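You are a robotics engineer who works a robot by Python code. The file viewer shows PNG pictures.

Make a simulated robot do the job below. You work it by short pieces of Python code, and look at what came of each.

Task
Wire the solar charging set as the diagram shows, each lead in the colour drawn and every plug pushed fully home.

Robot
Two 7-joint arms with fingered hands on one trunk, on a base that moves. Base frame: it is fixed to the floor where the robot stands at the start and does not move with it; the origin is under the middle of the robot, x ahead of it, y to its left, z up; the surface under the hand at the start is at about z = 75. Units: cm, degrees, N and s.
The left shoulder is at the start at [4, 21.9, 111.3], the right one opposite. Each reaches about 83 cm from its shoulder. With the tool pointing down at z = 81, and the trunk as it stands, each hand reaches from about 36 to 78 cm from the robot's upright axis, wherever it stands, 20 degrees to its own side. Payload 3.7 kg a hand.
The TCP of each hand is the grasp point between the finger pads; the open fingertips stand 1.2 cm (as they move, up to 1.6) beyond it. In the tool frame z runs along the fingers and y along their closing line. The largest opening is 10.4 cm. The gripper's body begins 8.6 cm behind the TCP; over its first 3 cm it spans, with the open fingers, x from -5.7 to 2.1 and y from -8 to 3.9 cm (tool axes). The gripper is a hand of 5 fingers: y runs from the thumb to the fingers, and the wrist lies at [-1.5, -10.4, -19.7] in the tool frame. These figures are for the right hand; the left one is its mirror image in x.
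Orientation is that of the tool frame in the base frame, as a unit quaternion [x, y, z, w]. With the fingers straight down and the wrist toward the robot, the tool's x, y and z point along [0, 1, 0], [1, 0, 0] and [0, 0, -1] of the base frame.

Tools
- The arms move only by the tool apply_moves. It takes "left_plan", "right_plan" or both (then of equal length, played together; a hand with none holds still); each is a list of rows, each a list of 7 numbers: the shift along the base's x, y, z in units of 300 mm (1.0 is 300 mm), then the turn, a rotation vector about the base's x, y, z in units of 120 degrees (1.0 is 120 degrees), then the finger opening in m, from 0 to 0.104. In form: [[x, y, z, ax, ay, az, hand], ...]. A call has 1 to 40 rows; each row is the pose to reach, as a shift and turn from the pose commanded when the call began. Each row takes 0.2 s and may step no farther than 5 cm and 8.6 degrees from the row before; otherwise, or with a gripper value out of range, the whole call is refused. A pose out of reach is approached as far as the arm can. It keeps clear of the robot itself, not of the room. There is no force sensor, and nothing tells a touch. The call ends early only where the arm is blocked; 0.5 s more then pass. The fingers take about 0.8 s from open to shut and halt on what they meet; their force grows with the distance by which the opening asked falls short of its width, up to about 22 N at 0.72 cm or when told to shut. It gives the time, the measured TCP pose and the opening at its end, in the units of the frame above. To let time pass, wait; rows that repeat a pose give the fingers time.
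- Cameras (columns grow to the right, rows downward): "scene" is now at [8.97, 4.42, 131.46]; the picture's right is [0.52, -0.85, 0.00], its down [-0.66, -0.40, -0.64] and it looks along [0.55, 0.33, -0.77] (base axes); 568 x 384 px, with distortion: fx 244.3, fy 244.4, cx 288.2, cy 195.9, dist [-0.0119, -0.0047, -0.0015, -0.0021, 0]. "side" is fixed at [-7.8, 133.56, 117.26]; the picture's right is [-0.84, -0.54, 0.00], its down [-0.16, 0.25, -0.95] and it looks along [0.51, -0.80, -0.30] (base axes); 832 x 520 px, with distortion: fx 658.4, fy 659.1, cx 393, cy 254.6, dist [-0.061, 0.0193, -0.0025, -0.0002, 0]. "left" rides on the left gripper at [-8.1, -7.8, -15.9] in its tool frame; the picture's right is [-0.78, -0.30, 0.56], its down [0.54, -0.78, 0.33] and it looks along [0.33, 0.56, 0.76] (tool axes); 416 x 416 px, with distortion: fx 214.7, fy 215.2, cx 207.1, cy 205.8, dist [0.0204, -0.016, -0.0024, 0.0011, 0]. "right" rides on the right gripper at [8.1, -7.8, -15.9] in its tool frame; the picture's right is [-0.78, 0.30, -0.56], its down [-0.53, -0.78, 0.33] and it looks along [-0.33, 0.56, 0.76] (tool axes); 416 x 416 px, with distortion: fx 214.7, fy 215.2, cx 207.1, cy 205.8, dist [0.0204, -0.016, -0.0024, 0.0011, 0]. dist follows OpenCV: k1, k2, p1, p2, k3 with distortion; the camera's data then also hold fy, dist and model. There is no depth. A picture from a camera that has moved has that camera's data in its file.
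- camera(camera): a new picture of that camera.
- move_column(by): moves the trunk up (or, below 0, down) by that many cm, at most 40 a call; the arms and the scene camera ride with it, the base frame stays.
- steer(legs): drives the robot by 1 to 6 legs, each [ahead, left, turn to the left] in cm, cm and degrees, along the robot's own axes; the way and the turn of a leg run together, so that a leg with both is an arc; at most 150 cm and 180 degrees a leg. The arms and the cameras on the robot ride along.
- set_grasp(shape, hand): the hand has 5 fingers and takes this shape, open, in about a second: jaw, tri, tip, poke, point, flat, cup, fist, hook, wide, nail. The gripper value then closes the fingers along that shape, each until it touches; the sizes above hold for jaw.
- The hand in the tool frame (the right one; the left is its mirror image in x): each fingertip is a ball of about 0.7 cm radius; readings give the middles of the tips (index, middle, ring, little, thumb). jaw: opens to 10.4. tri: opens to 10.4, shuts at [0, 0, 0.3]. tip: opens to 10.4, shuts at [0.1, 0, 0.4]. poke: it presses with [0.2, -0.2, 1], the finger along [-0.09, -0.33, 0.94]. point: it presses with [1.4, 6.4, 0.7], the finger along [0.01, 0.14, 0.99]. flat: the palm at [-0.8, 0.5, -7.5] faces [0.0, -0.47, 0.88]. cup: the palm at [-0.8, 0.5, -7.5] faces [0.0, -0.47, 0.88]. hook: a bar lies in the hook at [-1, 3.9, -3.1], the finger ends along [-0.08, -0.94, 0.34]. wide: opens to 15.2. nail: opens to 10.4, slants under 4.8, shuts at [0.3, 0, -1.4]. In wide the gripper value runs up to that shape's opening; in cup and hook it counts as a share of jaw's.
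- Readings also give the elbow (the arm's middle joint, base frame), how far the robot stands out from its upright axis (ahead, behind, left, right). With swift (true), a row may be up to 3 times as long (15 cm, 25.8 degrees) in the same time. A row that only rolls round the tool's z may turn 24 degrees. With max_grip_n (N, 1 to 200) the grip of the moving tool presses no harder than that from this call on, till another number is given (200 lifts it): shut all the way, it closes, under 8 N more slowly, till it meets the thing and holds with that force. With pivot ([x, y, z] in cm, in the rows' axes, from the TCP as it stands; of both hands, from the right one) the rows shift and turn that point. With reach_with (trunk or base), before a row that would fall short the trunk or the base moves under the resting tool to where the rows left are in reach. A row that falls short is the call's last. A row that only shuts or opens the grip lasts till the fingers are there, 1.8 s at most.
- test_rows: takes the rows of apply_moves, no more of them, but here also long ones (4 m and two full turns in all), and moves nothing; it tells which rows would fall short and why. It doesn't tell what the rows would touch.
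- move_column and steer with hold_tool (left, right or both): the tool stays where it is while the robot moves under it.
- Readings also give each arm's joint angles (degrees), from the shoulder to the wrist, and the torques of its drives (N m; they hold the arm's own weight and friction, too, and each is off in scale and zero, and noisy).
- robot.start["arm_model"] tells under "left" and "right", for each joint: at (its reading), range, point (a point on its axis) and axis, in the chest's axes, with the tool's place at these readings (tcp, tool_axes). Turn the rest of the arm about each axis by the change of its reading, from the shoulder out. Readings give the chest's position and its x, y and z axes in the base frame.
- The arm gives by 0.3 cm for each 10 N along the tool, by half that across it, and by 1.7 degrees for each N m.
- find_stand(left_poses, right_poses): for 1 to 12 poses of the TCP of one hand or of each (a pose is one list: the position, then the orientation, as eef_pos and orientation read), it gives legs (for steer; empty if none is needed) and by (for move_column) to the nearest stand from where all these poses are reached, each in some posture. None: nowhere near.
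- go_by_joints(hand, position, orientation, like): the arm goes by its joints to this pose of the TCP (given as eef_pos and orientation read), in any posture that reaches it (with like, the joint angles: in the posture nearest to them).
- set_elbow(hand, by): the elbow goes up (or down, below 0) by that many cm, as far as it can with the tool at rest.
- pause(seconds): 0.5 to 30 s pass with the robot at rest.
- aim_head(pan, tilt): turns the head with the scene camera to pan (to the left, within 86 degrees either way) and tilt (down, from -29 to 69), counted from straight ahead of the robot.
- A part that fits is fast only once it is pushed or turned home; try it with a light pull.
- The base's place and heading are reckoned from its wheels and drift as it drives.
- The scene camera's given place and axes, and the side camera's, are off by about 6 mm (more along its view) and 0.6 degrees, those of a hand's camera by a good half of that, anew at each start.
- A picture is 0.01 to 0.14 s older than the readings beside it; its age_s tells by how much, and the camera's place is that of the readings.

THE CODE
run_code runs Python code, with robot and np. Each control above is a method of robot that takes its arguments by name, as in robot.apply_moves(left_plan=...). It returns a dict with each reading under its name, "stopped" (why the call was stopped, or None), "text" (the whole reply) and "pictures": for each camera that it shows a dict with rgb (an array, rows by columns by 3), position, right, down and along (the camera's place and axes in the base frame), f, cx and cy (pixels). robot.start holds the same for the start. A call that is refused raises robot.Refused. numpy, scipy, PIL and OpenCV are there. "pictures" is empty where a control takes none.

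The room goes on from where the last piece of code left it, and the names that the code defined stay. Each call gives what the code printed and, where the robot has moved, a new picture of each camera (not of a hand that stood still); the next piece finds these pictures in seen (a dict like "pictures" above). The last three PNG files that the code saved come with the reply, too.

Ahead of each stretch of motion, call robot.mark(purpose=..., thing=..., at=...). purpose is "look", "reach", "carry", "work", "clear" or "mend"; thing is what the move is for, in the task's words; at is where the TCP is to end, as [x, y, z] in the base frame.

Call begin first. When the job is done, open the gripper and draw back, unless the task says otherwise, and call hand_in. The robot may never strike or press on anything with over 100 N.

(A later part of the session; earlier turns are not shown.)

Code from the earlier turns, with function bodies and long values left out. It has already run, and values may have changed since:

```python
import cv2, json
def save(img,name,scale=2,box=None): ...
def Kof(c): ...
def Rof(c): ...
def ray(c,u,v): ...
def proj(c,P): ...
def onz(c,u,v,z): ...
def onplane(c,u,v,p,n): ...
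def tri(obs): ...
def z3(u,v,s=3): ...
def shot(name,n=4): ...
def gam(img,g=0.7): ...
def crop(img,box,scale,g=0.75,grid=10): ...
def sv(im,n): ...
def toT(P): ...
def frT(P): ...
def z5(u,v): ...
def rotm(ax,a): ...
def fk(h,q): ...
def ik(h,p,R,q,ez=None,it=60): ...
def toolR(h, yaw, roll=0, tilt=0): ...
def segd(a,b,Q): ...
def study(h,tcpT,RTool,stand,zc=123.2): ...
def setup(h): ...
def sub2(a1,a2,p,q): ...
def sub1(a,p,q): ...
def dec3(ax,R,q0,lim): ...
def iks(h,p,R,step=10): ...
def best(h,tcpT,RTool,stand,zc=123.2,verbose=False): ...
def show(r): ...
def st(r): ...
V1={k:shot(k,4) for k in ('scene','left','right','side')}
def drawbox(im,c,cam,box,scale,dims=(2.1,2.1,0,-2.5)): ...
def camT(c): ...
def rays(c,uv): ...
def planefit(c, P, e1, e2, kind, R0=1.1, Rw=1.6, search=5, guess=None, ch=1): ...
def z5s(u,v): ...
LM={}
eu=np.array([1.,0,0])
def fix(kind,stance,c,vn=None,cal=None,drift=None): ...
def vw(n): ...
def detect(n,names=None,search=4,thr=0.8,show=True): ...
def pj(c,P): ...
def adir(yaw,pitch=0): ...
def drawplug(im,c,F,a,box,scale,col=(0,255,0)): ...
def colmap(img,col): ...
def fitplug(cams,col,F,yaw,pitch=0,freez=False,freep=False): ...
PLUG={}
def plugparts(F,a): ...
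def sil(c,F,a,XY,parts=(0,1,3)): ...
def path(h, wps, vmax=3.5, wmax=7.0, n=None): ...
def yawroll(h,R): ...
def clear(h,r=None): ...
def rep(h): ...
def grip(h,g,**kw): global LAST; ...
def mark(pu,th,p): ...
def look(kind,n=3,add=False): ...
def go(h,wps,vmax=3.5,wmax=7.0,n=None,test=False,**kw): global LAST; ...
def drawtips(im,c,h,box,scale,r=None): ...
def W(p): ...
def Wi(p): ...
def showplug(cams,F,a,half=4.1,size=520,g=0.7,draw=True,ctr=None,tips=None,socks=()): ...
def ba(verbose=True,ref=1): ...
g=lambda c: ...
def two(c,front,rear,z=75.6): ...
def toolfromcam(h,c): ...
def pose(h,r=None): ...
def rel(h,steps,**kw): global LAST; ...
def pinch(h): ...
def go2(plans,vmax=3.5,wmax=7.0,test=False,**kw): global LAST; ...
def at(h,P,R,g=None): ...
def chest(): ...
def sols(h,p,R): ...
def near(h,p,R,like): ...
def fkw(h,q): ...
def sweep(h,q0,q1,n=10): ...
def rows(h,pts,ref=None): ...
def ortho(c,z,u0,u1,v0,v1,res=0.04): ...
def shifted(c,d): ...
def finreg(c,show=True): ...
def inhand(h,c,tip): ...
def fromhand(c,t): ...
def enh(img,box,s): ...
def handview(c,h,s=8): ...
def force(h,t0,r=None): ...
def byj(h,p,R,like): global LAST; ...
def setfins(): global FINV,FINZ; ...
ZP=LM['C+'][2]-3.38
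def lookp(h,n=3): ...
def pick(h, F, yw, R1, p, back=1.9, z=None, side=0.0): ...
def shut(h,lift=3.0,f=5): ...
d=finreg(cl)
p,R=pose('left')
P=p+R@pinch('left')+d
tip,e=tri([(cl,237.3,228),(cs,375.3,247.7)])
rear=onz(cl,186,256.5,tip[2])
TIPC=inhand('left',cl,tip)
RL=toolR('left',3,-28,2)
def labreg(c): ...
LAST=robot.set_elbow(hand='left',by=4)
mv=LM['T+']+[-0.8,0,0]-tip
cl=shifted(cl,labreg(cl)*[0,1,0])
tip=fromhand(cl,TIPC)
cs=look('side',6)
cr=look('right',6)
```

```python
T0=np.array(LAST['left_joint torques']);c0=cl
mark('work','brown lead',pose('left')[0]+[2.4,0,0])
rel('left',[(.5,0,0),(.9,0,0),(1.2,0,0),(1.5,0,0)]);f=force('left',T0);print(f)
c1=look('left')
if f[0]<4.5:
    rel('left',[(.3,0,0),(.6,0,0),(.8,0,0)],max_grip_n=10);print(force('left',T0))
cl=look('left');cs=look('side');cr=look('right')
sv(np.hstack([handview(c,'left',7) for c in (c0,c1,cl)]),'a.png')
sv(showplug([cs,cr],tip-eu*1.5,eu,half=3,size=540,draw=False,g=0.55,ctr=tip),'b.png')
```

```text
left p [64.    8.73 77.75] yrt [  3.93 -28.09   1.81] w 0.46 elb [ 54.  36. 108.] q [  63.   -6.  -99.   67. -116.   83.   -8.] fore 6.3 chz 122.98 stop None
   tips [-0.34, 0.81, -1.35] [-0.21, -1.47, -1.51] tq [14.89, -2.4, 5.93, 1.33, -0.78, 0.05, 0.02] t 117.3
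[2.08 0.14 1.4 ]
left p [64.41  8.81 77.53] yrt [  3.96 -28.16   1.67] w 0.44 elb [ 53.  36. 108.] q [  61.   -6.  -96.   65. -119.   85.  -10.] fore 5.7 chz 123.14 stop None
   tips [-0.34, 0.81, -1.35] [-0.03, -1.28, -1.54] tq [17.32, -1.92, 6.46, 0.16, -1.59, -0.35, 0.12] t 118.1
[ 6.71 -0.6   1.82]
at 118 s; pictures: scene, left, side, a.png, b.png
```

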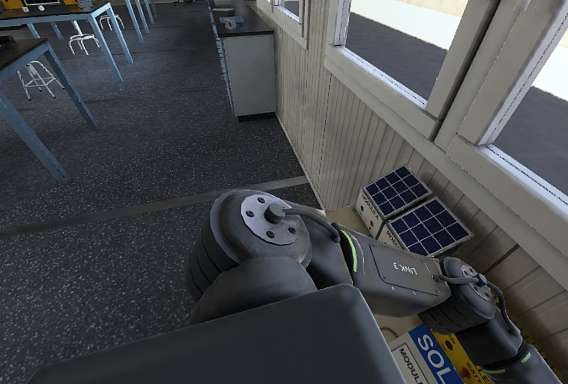

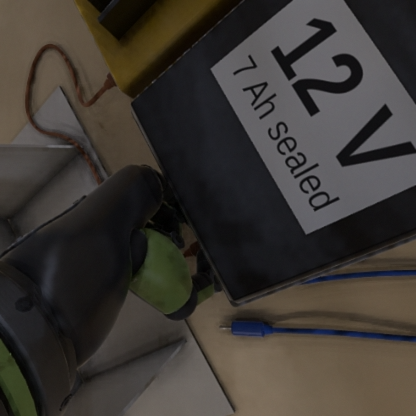

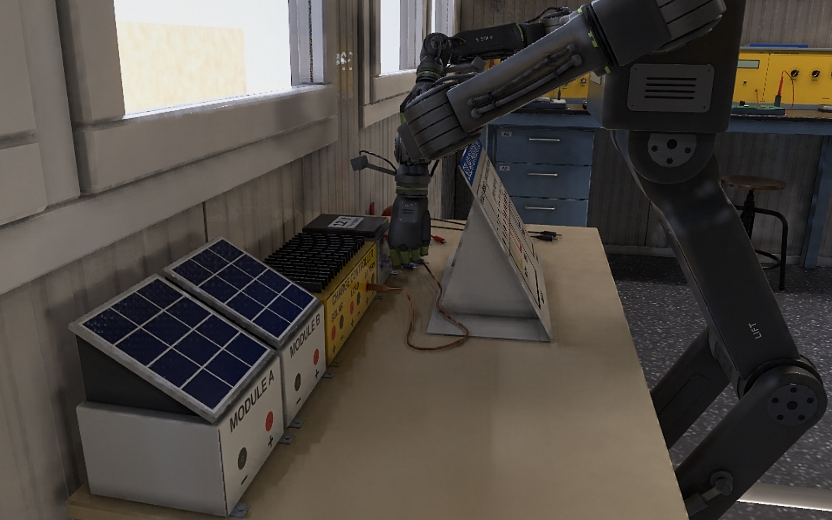

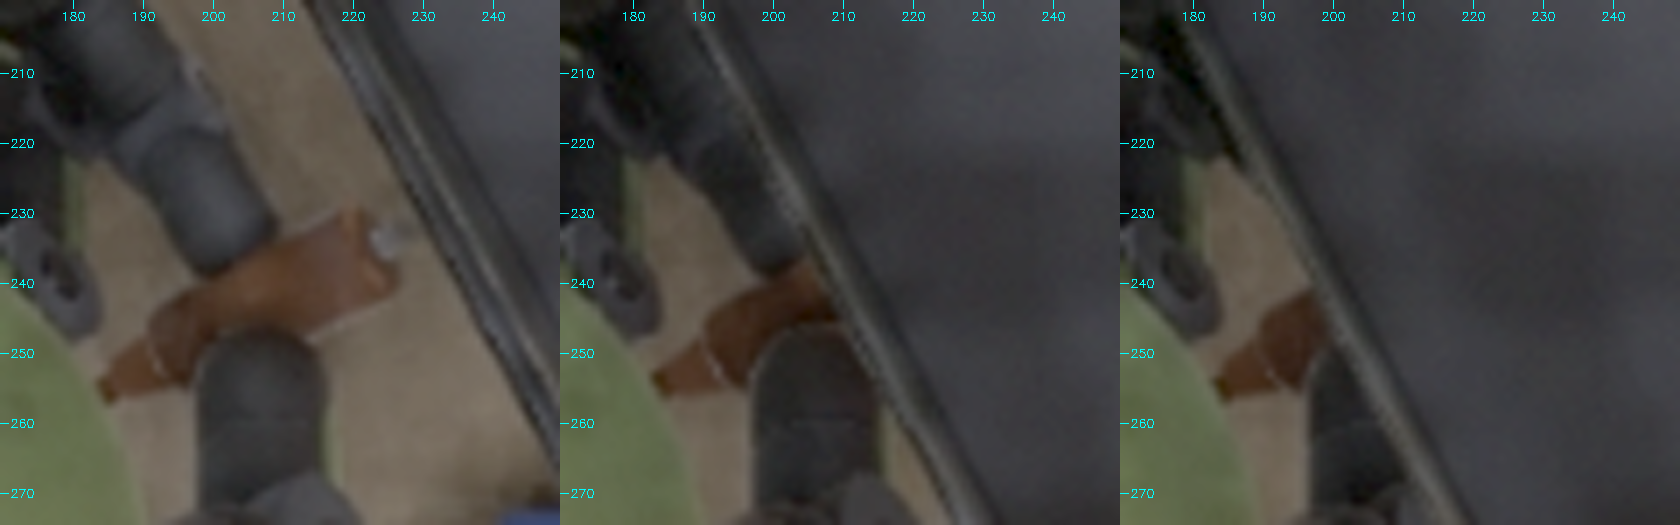

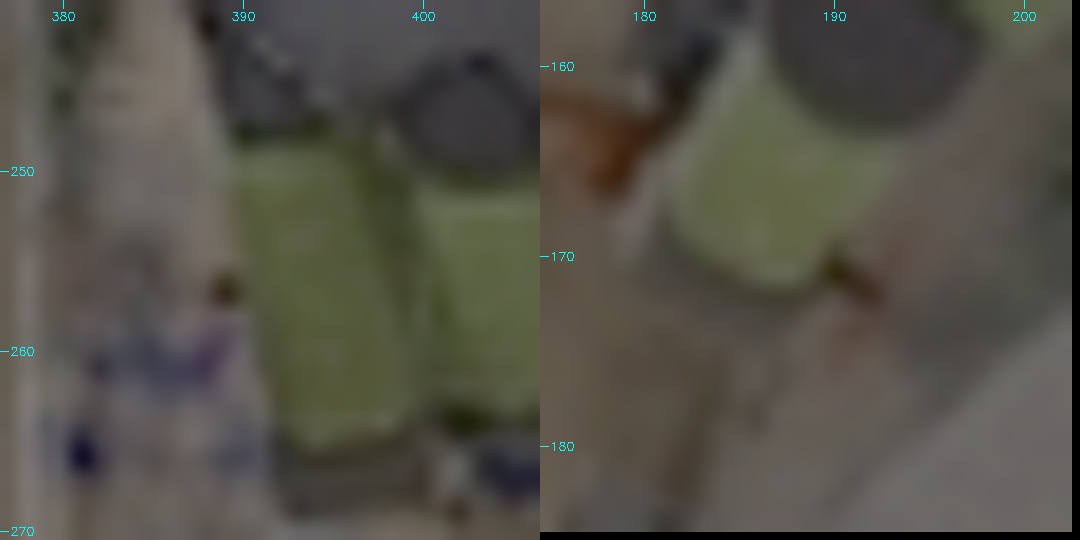

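```python
def boardcheck(c=None):
    c=look('side') if c is None else c;g=lambda im:cv2.cvtColor(im,cv2.COLOR_RGB2GRAY).astype(np.float32)[255:345,500:565]
    print('board shift px',cv2.findTransformECC(g(V1['side']['rgb']),g(c['rgb']),np.eye(2,3,dtype=np.float32),cv2.MOTION_TRANSLATION)[1][:,2])
boardcheck(cs)
rel('left',[(-.4,0,0),(-.4,0,0,2.0),(-.4,0,0,2.0)])
LAST=robot.set_elbow(hand='left',by=6);rep('left')
rel('left',[(-.8,0,0),(-1.5,0,0)])
cl=look('left');cr=look('right');cs=look('side')
sv(showplug([cl,cs,cr],LM['T+']-eu*.6,eu,half=3.5,size=540,draw=False,g=0.55,ctr=LM['T+']-eu*2.5),'a.png')
```

```text
board shift px [-0.01  0.03]
left p [64.43  8.8  77.64] yrt [  3.91 -28.19   1.78] w 2.12 elb [ 53.  36. 108.] q [  61.   -6.  -96.   66. -119.   85.  -10.] fore 5.8 chz 123.07 stop None
   tips [-0.29, 1.84, -1.44] [-0.31, -1.89, -1.52] tq [13.75, -3.55, 5.38, 2.07, 0.01, 0.11, -0.05] t 119.8
left p [64.38  8.61 77.69] yrt [  3.96 -28.12   1.91] w 2.07 elb [ 56.  34. 114.] q [  74.  -10. -116.   66.  -98.   71.   -4.] fore 8.6 chz 122.87 stop None
left p [62.93  8.84 77.7 ] yrt [  3.77 -28.22   1.81] w 2.07 elb [ 55.  35. 113.] q [  72.   -8. -114.   69. -103.   73.   -2.] fore 7.5 chz 123.1 stop None
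   tips [-0.29, 1.84, -1.44] [-0.31, -1.89, -1.52] tq [13.55, -2.9, 5.6, 0.41, -0.05, 0.17, -0.06] t 121.6
at 122 s; pictures: scene, left, side, a.png
```

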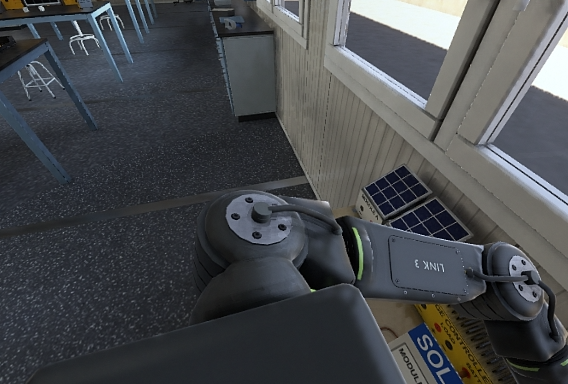

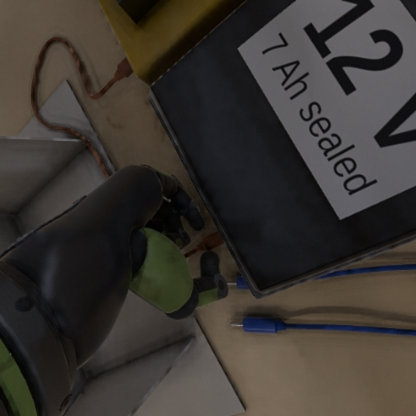

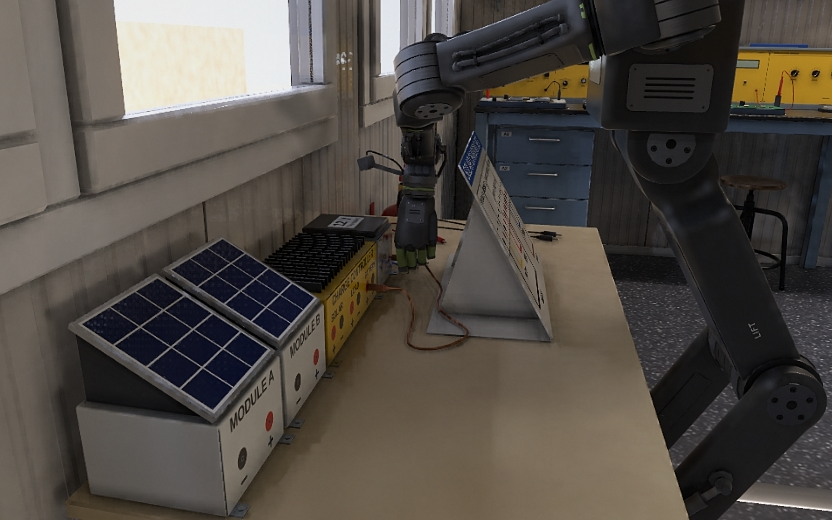

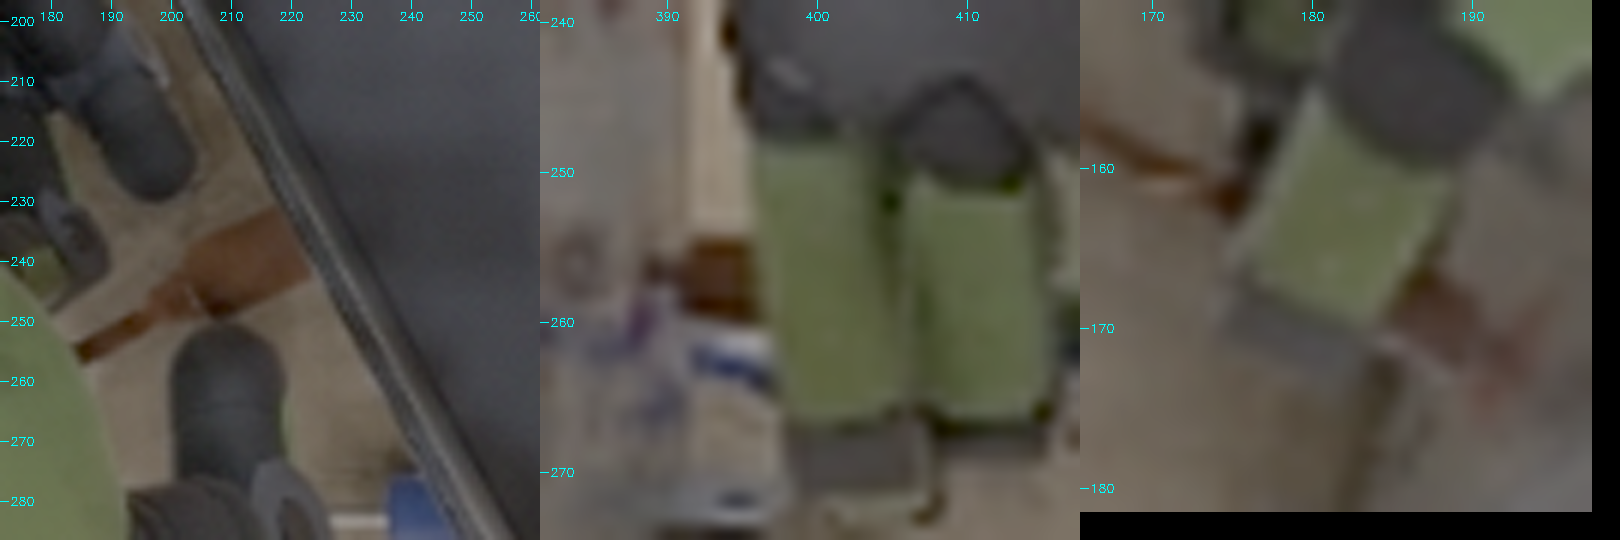

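```python
rel('left',[(-.5,-.15,.07)]);T0=np.array(LAST['left_joint torques'])
rel('left',[(0,0,0,0.0)],max_grip_n=22);c1=look('left')
rel('left',[(.4,0,0),(.8,0,0),(1.2,0,0),(1.6,0,0),(1.8,0,0)]);print(force('left',T0))
cl=look('left');cr=look('right',6);cs=look('side',6)
sv(np.hstack([handview(c1,'left'),handview(cl,'left')]),'a.png')
sv(np.vstack([showplug([cs,cr],LM['T+'],eu,half=3.5,size=540,draw=dr,g=0.55,ctr=LM['T+']-eu*2) for dr in (False,True)]),'b.png')
```

```text
left p [62.45  8.58 77.77] yrt [  3.86 -28.05   1.91] w 2.07 elb [ 55.  35. 112.] q [  71.   -8. -112.   70. -105.   75.   -1.] fore 7.1 chz 123.08 stop None
   tips [-0.29, 1.84, -1.44] [-0.31, -1.89, -1.52] tq [14.38, -1.96, 5.83, 0.86, -0.04, 0.16, -0.03] t 122.1
left p [62.29  8.78 77.91] yrt [  4.04 -28.08   1.87] w 0.14 elb [ 55.  35. 112.] q [  71.   -8. -112.   70. -105.   75.   -1.] fore 7.0 chz 123.08 stop None
   tips [-0.42, 0.48, -1.3] [-0.24, -1.14, -1.57] tq [14.46, -2.52, 5.86, 0.61, -0.17, 0.0, -0.07] t 124.0
left p [62.68  8.55 77.67] yrt [  3.56 -28.19   1.23] w 0.0 elb [ 54.  36. 110.] q [  66.   -7. -104.   67. -111.   80.   -6.] fore 6.6 chz 123.1 stop None
   tips [-0.4, 0.49, -1.29] [-0.06, -0.92, -1.62] tq [24.6, 5.28, 8.21, -5.79, -6.18, -0.97, 0.81] t 125.3
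[27.12 -1.89 -1.46]
at 125 s; pictures: scene, right, left, side, a.png, b.png
```

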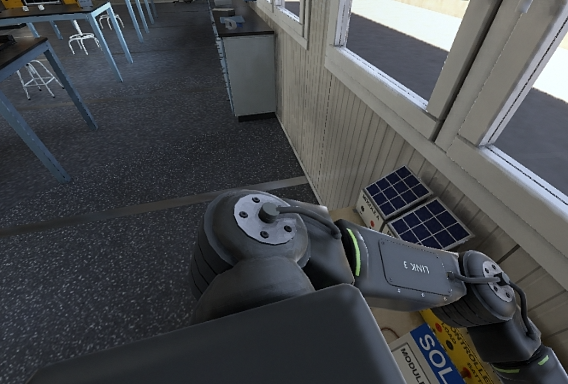

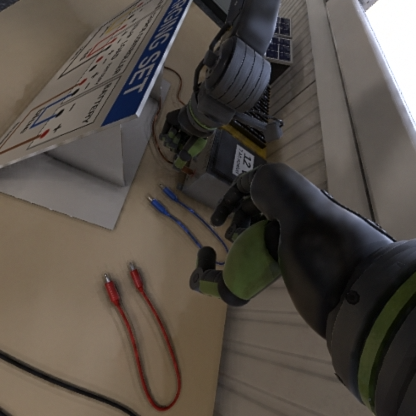

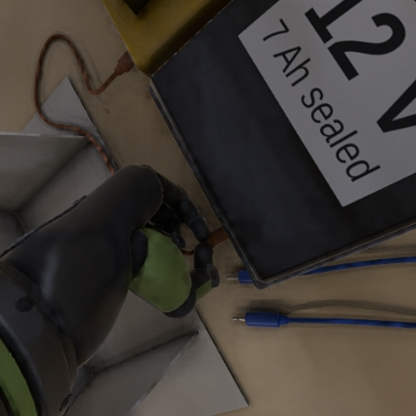

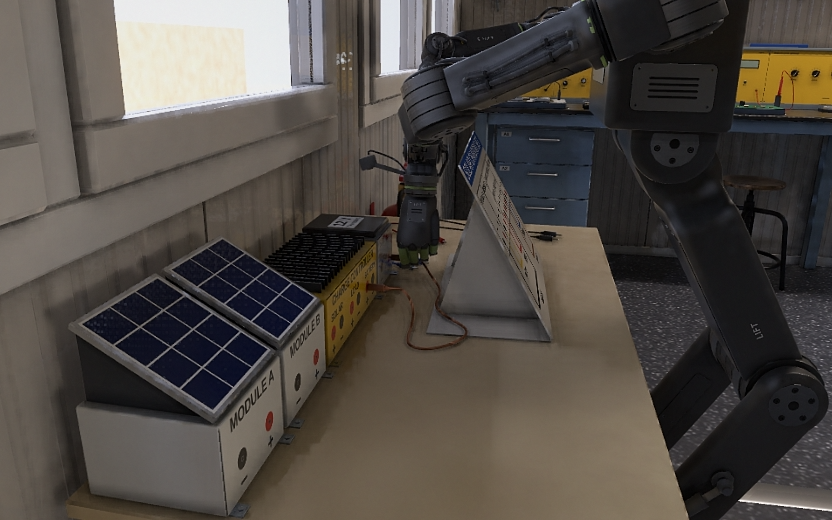

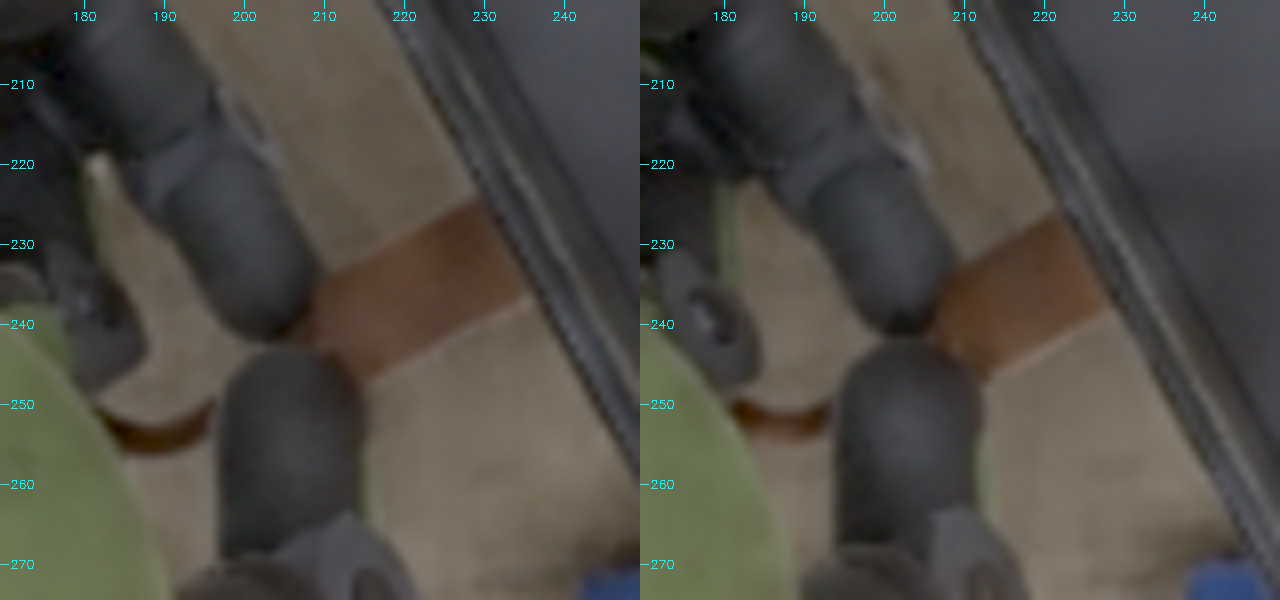

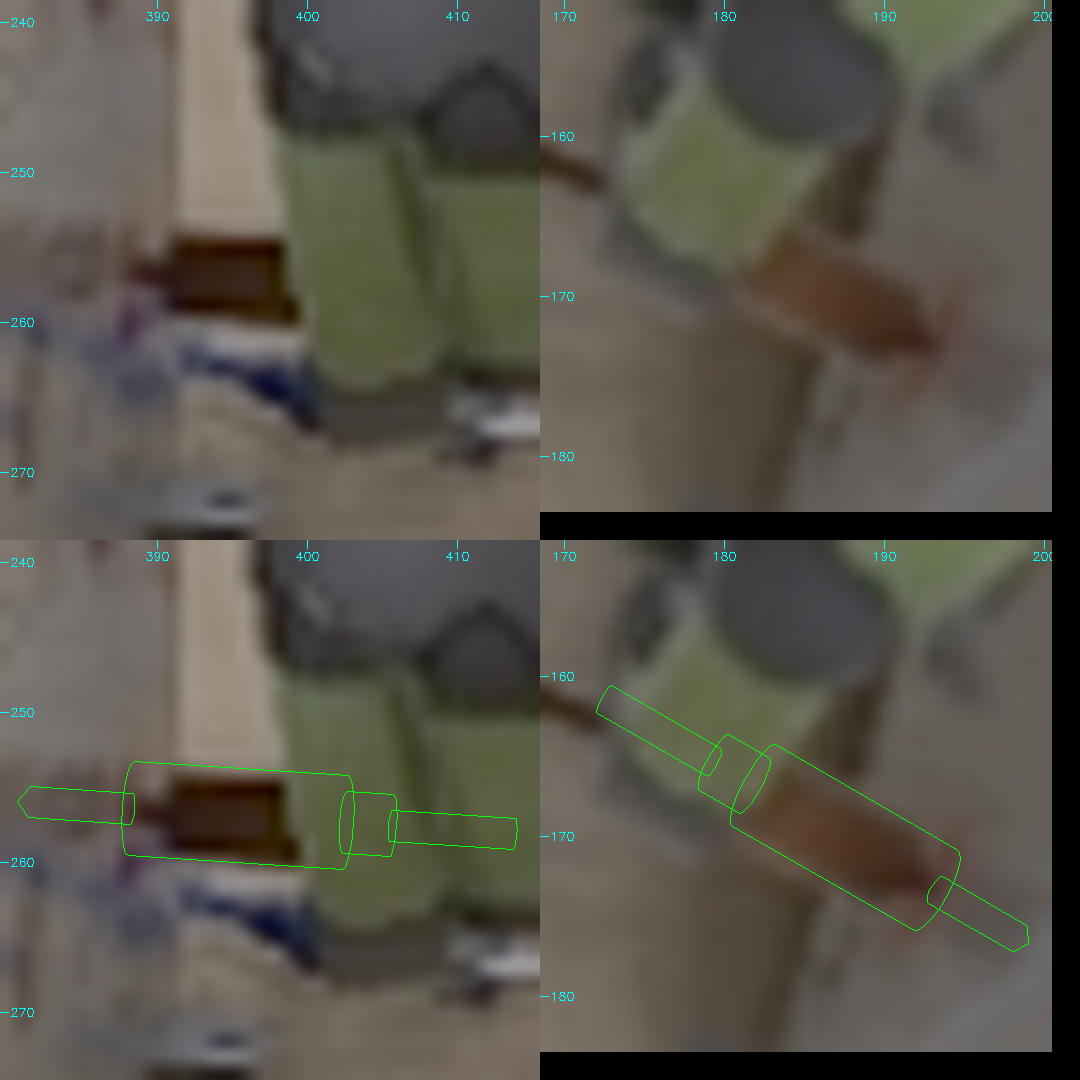

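```python
def gap(k,col,c=None,show=False):
    # bare pin between socket and plug body, from the side camera: where the body's colour begins, above and below the axis
    c=look('side',4) if c is None else c;us=np.arange(-0.3,1.6,0.02);out=[]
    for dz in (0.38,-0.38):
        P=LM[k]+np.outer(-us,eu)+[0,0.12,dz];uv=pj(c,P).astype(np.float32)
        im=cv2.remap(c['rgb'].astype(np.float32),uv[:,0][None],uv[:,1][None],cv2.INTER_LINEAR)[0];out.append(im)
    im=np.mean(out,0);body=im[us>1.0].mean(0);d=np.linalg.norm(im-body,axis=1);ref=d[us<-0.1].mean()
    i=np.where(d>ref*0.5)[0];return round(float(us[i.max()]),2)
print('gap',gap('T+','brown',cs),'C+',gap('C+','brown',cs))
for i in range(3):
    rel('left',[(.3,0,0)]);g=gap('T+','brown');print(force('left',T0),'gap',g)
    if g<0.2: break
cl=look('left');cr=look('right',6);cs=look('side',6)
sv(np.hstack([handview(c1,'left'),handview(cl,'left')]),'a.png')
sv(np.vstack([showplug([cs,cr],LM['T+'],eu,half=3.5,size=540,draw=dr,g=0.55,ctr=LM['T+']-eu*2) for dr in (False,)]),'b.png')
```

```text
gap 0.48 C+ -0.14
left p [62.7   8.53 77.71] yrt [  3.58 -28.25   1.15] w 0.0 elb [ 54.  35. 109.] q [  65.   -7. -103.   67. -112.   81.   -6.] fore 6.5 chz 122.93 stop None
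   tips [-0.4, 0.49, -1.29] [-0.06, -0.92, -1.62] tq [26.75, 7.05, 9.2, -6.22, -7.1, -1.19, 0.92] t 125.7
[31.13 -1.66  0.12] gap 0.48
left p [63.07  8.49 77.64] yrt [  3.58 -28.22   1.11] w 0.0 elb [ 54.  36. 109.] q [  64.   -7. -101.   66. -114.   82.   -8.] fore 6.5 chz 122.96 stop None
   tips [-0.4, 0.49, -1.29] [-0.06, -0.92, -1.62] tq [26.06, 6.95, 8.89, -5.88, -7.1, -1.44, 0.92] t 126.1
[31.28 -2.2  -1.78] gap 0.0
at 126 s; pictures: scene, left, side, a.png, b.png
```

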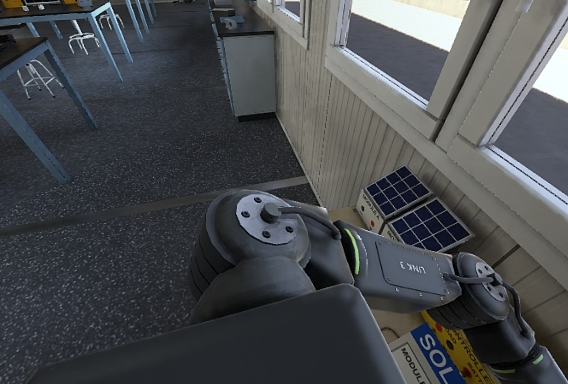

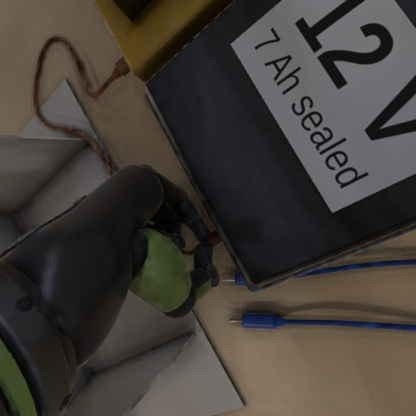

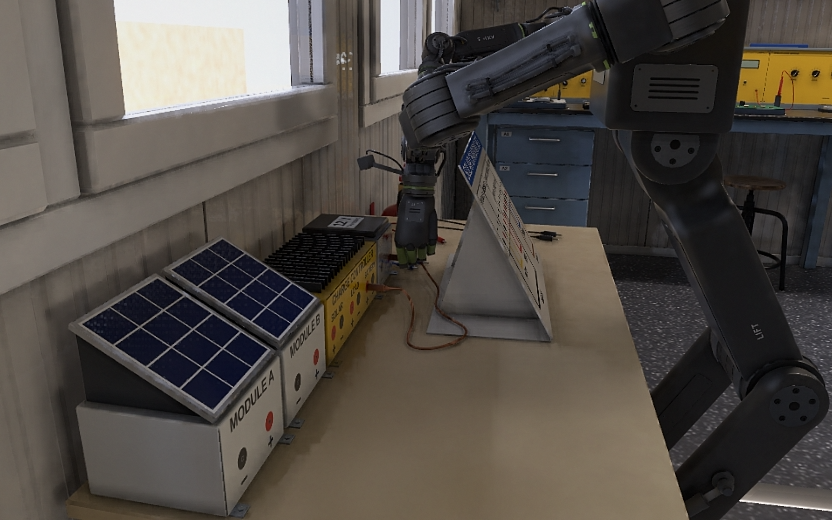

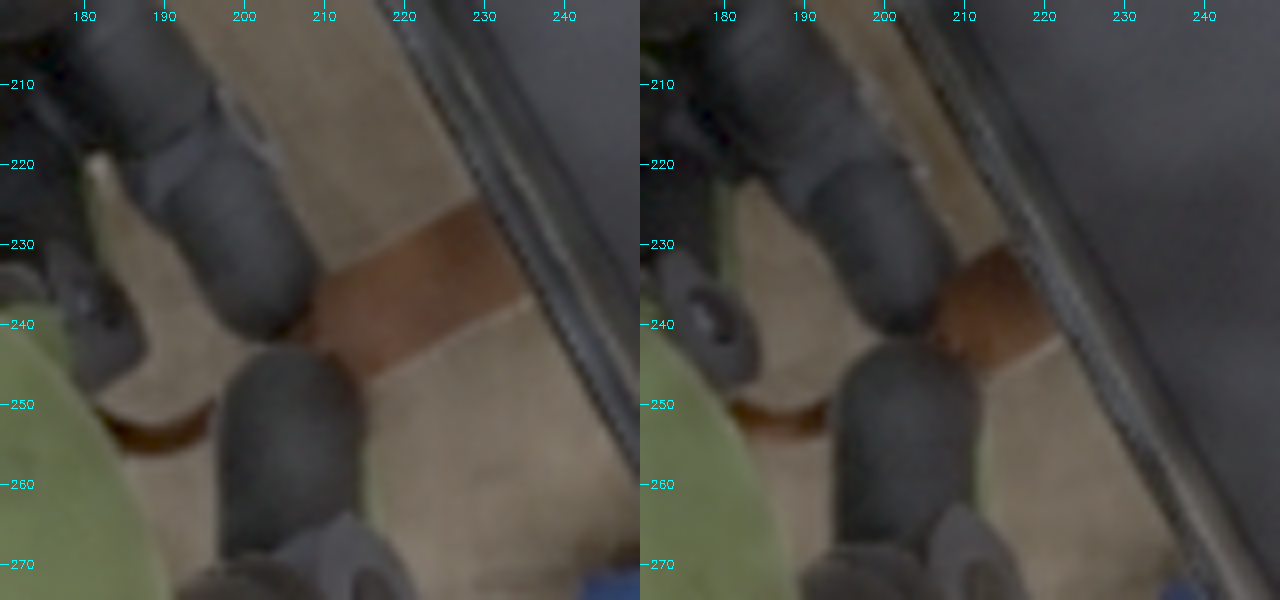

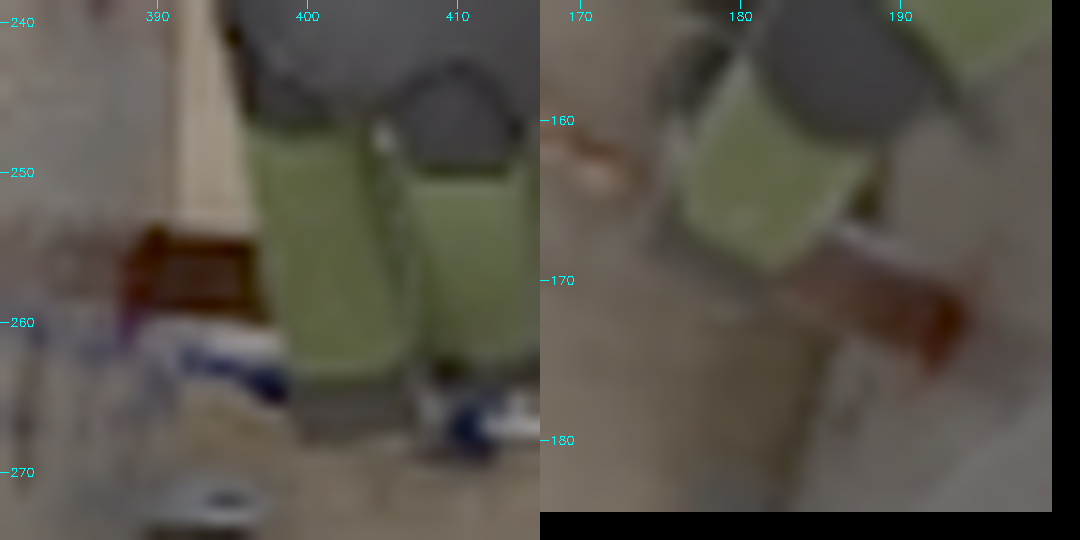

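```python
def advance(c0,c1,z,ur,vr):
    # how far the hand camera moved over the top of a device (cm along u), from the pictures alone
    a=cv2.cvtColor(ortho(c0,z,*ur,*vr,0.03),cv2.COLOR_RGB2GRAY).astype(np.float32)[30:,30:];c=dict(c0);c['rgb']=c1['rgb'];b=cv2.cvtColor(ortho(c,z,*ur,*vr,0.03),cv2.COLOR_RGB2GRAY).astype(np.float32)[30:,30:]
    s=cv2.phaseCorrelate(a,b,cv2.createHanningWindow(a.shape[::-1],cv2.CV_32F))[0];return round(s[1]*0.03,3)
c2=cl
print('so far',advance(c1,c2,85.8,(70,77),(7,17)))
rel('left',[(.3,0,0)]);print(force('left',T0),gap('T+','brown'))
cl=look('left');print('last step',advance(c2,cl,85.8,(70,77),(7,17)))
```

```text
so far 0.821
left p [63.07  8.47 77.63] yrt [  3.61 -28.19   1.04] w 0.0 elb [ 54.  36. 108.] q [  63.   -7.  -99.   65. -115.   83.   -9.] fore 6.1 chz 123.02 stop None
   tips [-0.32, 0.63, -1.32] [-0.06, -0.92, -1.62] tq [28.58, 6.56, 9.77, -6.74, -8.57, -2.09, 1.07] t 126.7
[37.57 -4.32 -1.55] 0.0
last step 0.041
at 127 s; pictures: scene, side
```

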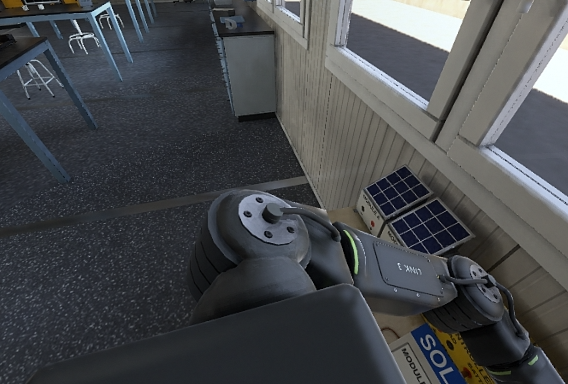

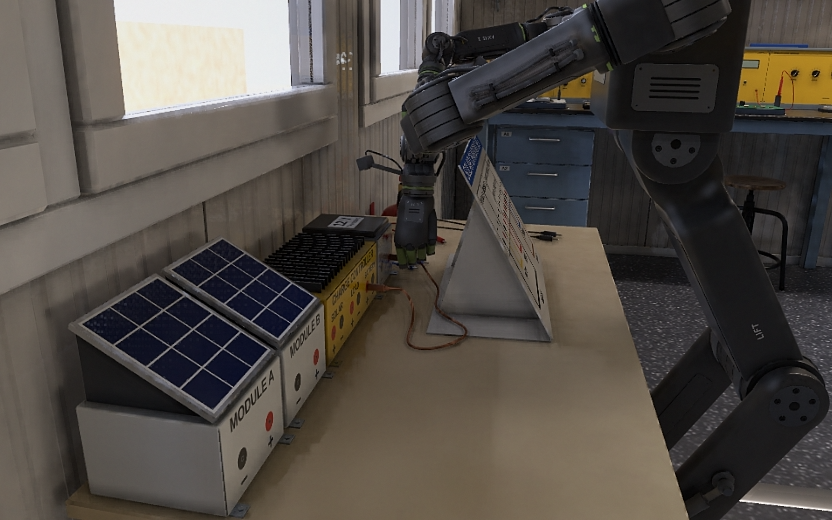

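```python
rel('left',[(-.7,0,0),(-1.5,0,0),(-2.2,0,0),(-2.5,0,0)]);print(force('left',T0),gap('T+','brown'))
mark('clear','brown lead',[60,25,95])
rel('left',[(.25,0,0,2.2),(.25,0,0,2.2),(.25,0,0,2.2)],max_grip_n=5)
LAST=robot.set_elbow(hand='left',by=6);rep('left');print(gap('T+','brown'));boardcheck()
cl=look('left');cr=look('right',6);cs=look('side',6)
sv(np.vstack([showplug([cl,cs,cr],LM['T+'],eu,half=3.5,size=540,draw=dr,g=0.55,ctr=LM['T+']-eu*2) for dr in (False,True)]),'a.png')
```

```text
left p [63.09  8.84 77.69] yrt [  4.   -28.03   2.13] w 0.0 elb [ 53.  36. 107.] q [  61.   -5.  -96.   70. -120.   86.   -6.] fore 5.3 chz 122.86 stop None
   tips [-0.42, 0.58, -1.33] [-0.06, -1.0, -1.55] tq [11.23, -5.92, 4.74, 3.49, 1.37, 0.22, -0.3] t 127.9
[-7.86 -1.72  0.88] -0.02
left p [62.84  8.74 77.69] yrt [  3.85 -28.1    1.82] w 2.38 elb [ 53.  36. 107.] q [  61.   -6.  -96.   70. -120.   86.   -6.] fore 5.2 chz 123.0 stop None
   tips [-0.22, 1.88, -1.39] [-0.19, -1.98, -1.53] tq [13.54, -4.51, 5.54, 2.38, -0.02, 0.12, -0.03] t 129.0
left p [62.82  8.63 77.8 ] yrt [  3.98 -28.11   1.88] w 2.35 elb [ 55.  34. 114.] q [  74.   -9. -115.   70. -101.   73.   -1.] fore 7.6 chz 123.01 stop None
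-0.02
board shift px [-0.03  0.01]
at 130 s; pictures: scene, right, left, side, a.png
```

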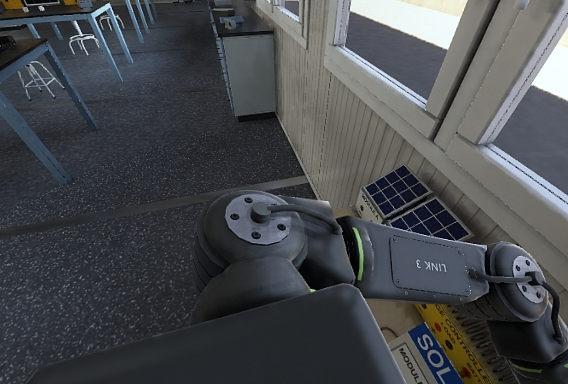

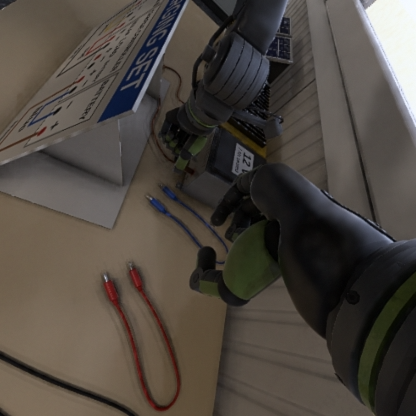

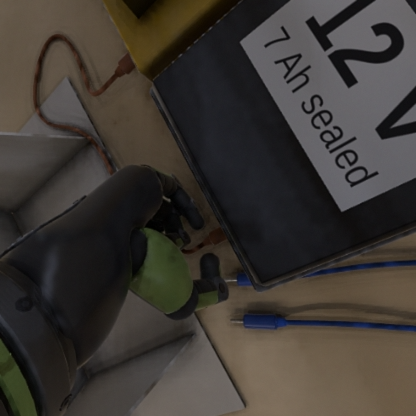

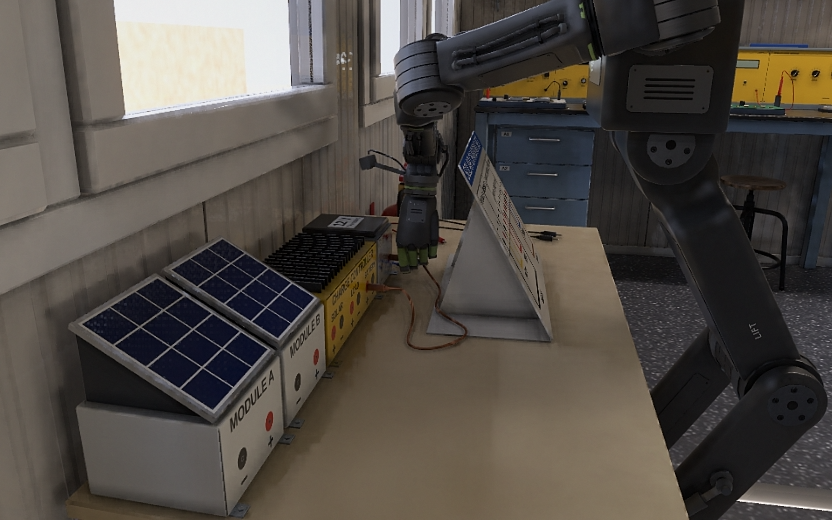

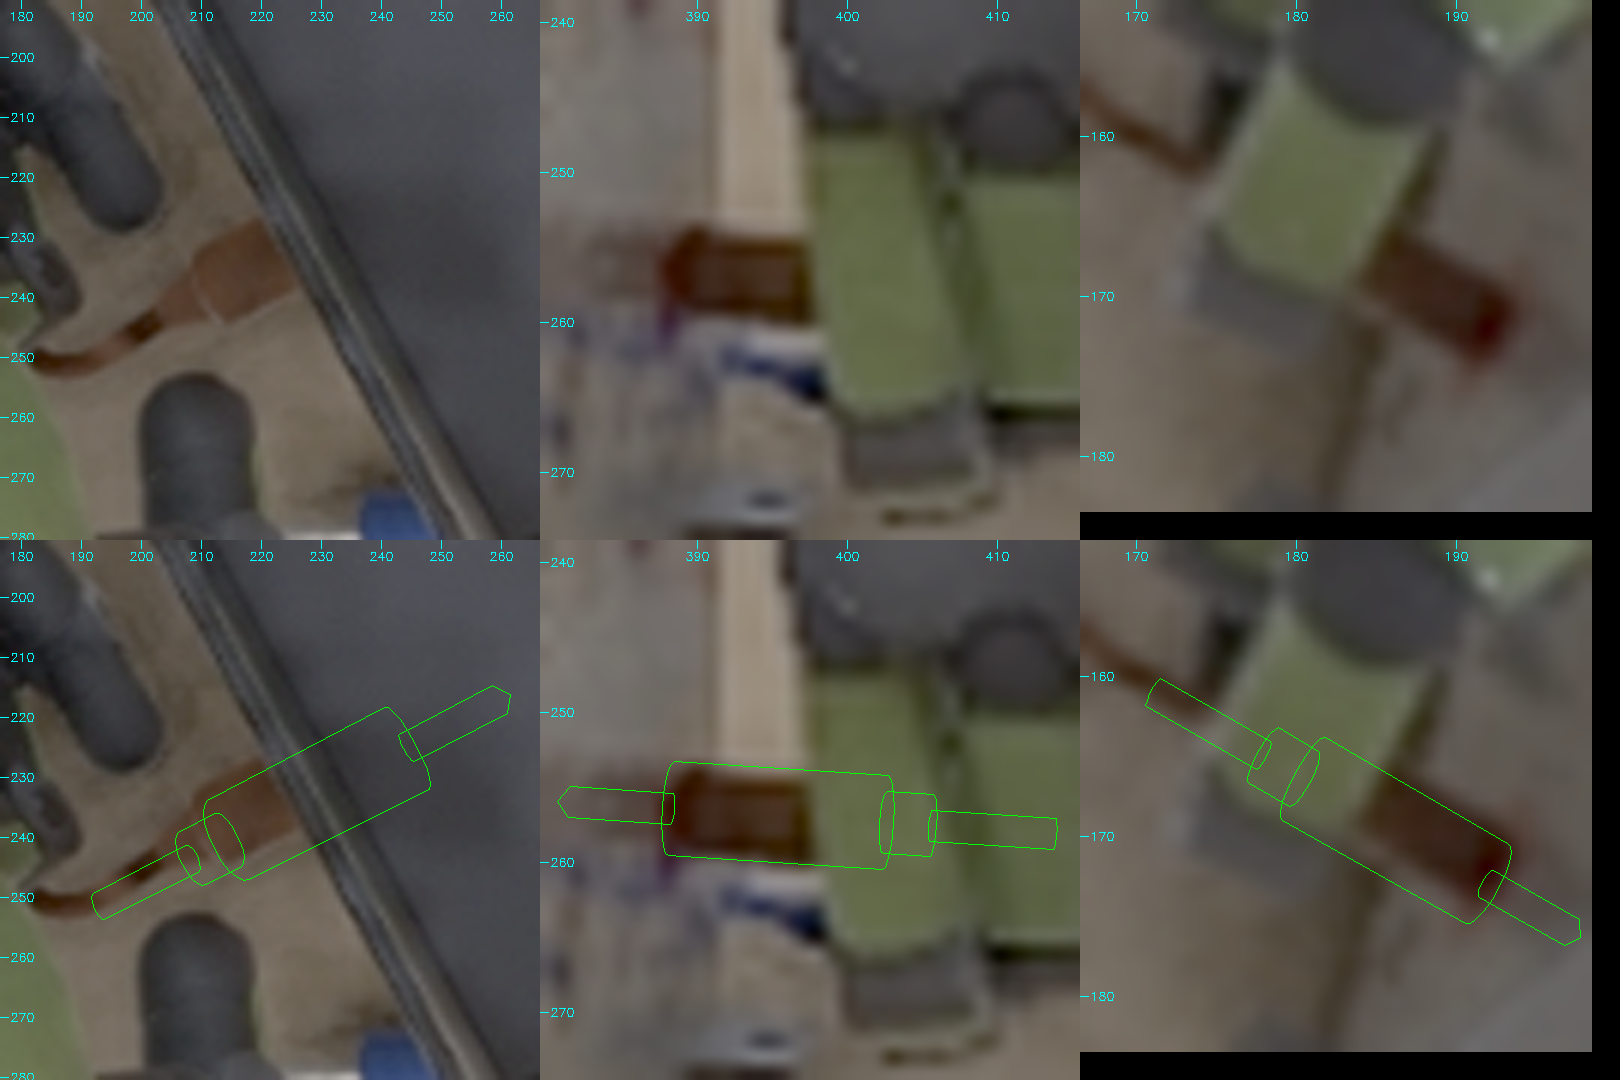

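```python
cL=shifted(cl,labreg(cl)*[0,1,0])
p,R=pose('left');P=p+R@pinch('left')
mark('clear','brown lead',[56,57,101])
go('left',[at('left',P+[0,1.9,3.5],R),at('left',[62.5,16,90],R),at('left',[61,35,99],toolR('left',-5,-25,2)),at('left',[56,57,102],toolR('left',-35,-10,2))],vmax=4)
cr=look('right',4);cs=look('side')
for k,px,yaw in (('u1',(162.5,188),170),('u2',(150.5,200),170),('r1',(131,268),140),('r2',(107,281),150)):
    PLUG[k]=fitplug([cr,cs],'blue' if k[0]=='u' else 'red',onz(cr,*px,ZP),yaw);print(k,PLUG[k])
sv(np.vstack([showplug([cr,cs,cL],PLUG[k][0],adir(PLUG[k][1]),half=5,size=500) for k in('u1','u2')]),'a.png')
```

```text
label 12.2 8.32 [ 0.   -0.29 -0.12]
left p [ 55.67  56.9  100.53] yrt [-34.61 -10.15   1.93] w 2.35 elb [ 29.  73. 124.] q [ 104.   88. -107.  136. -119.   92.  -76.] fore 27.3 chz 123.19 stop None
u1 (array([62.95,  4.24, 75.48]), np.float64(163.14028235992092), 0, np.float64(0.8468116269567814))
u2 (array([61.45,  0.66, 75.48]), np.float64(162.06847410683545), 0, np.float64(0.5397570550069222))
r1 (array([ 62.53, -12.81,  75.48]), np.float64(135.3112532677672), 0, np.float64(0.8782080401803587))
r2 (array([ 59.59, -15.53,  75.48]), np.float64(134.54168533092516), 0, np.float64(0.8473716636572985))
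at 134 s; pictures: scene, left, side, a.png
```

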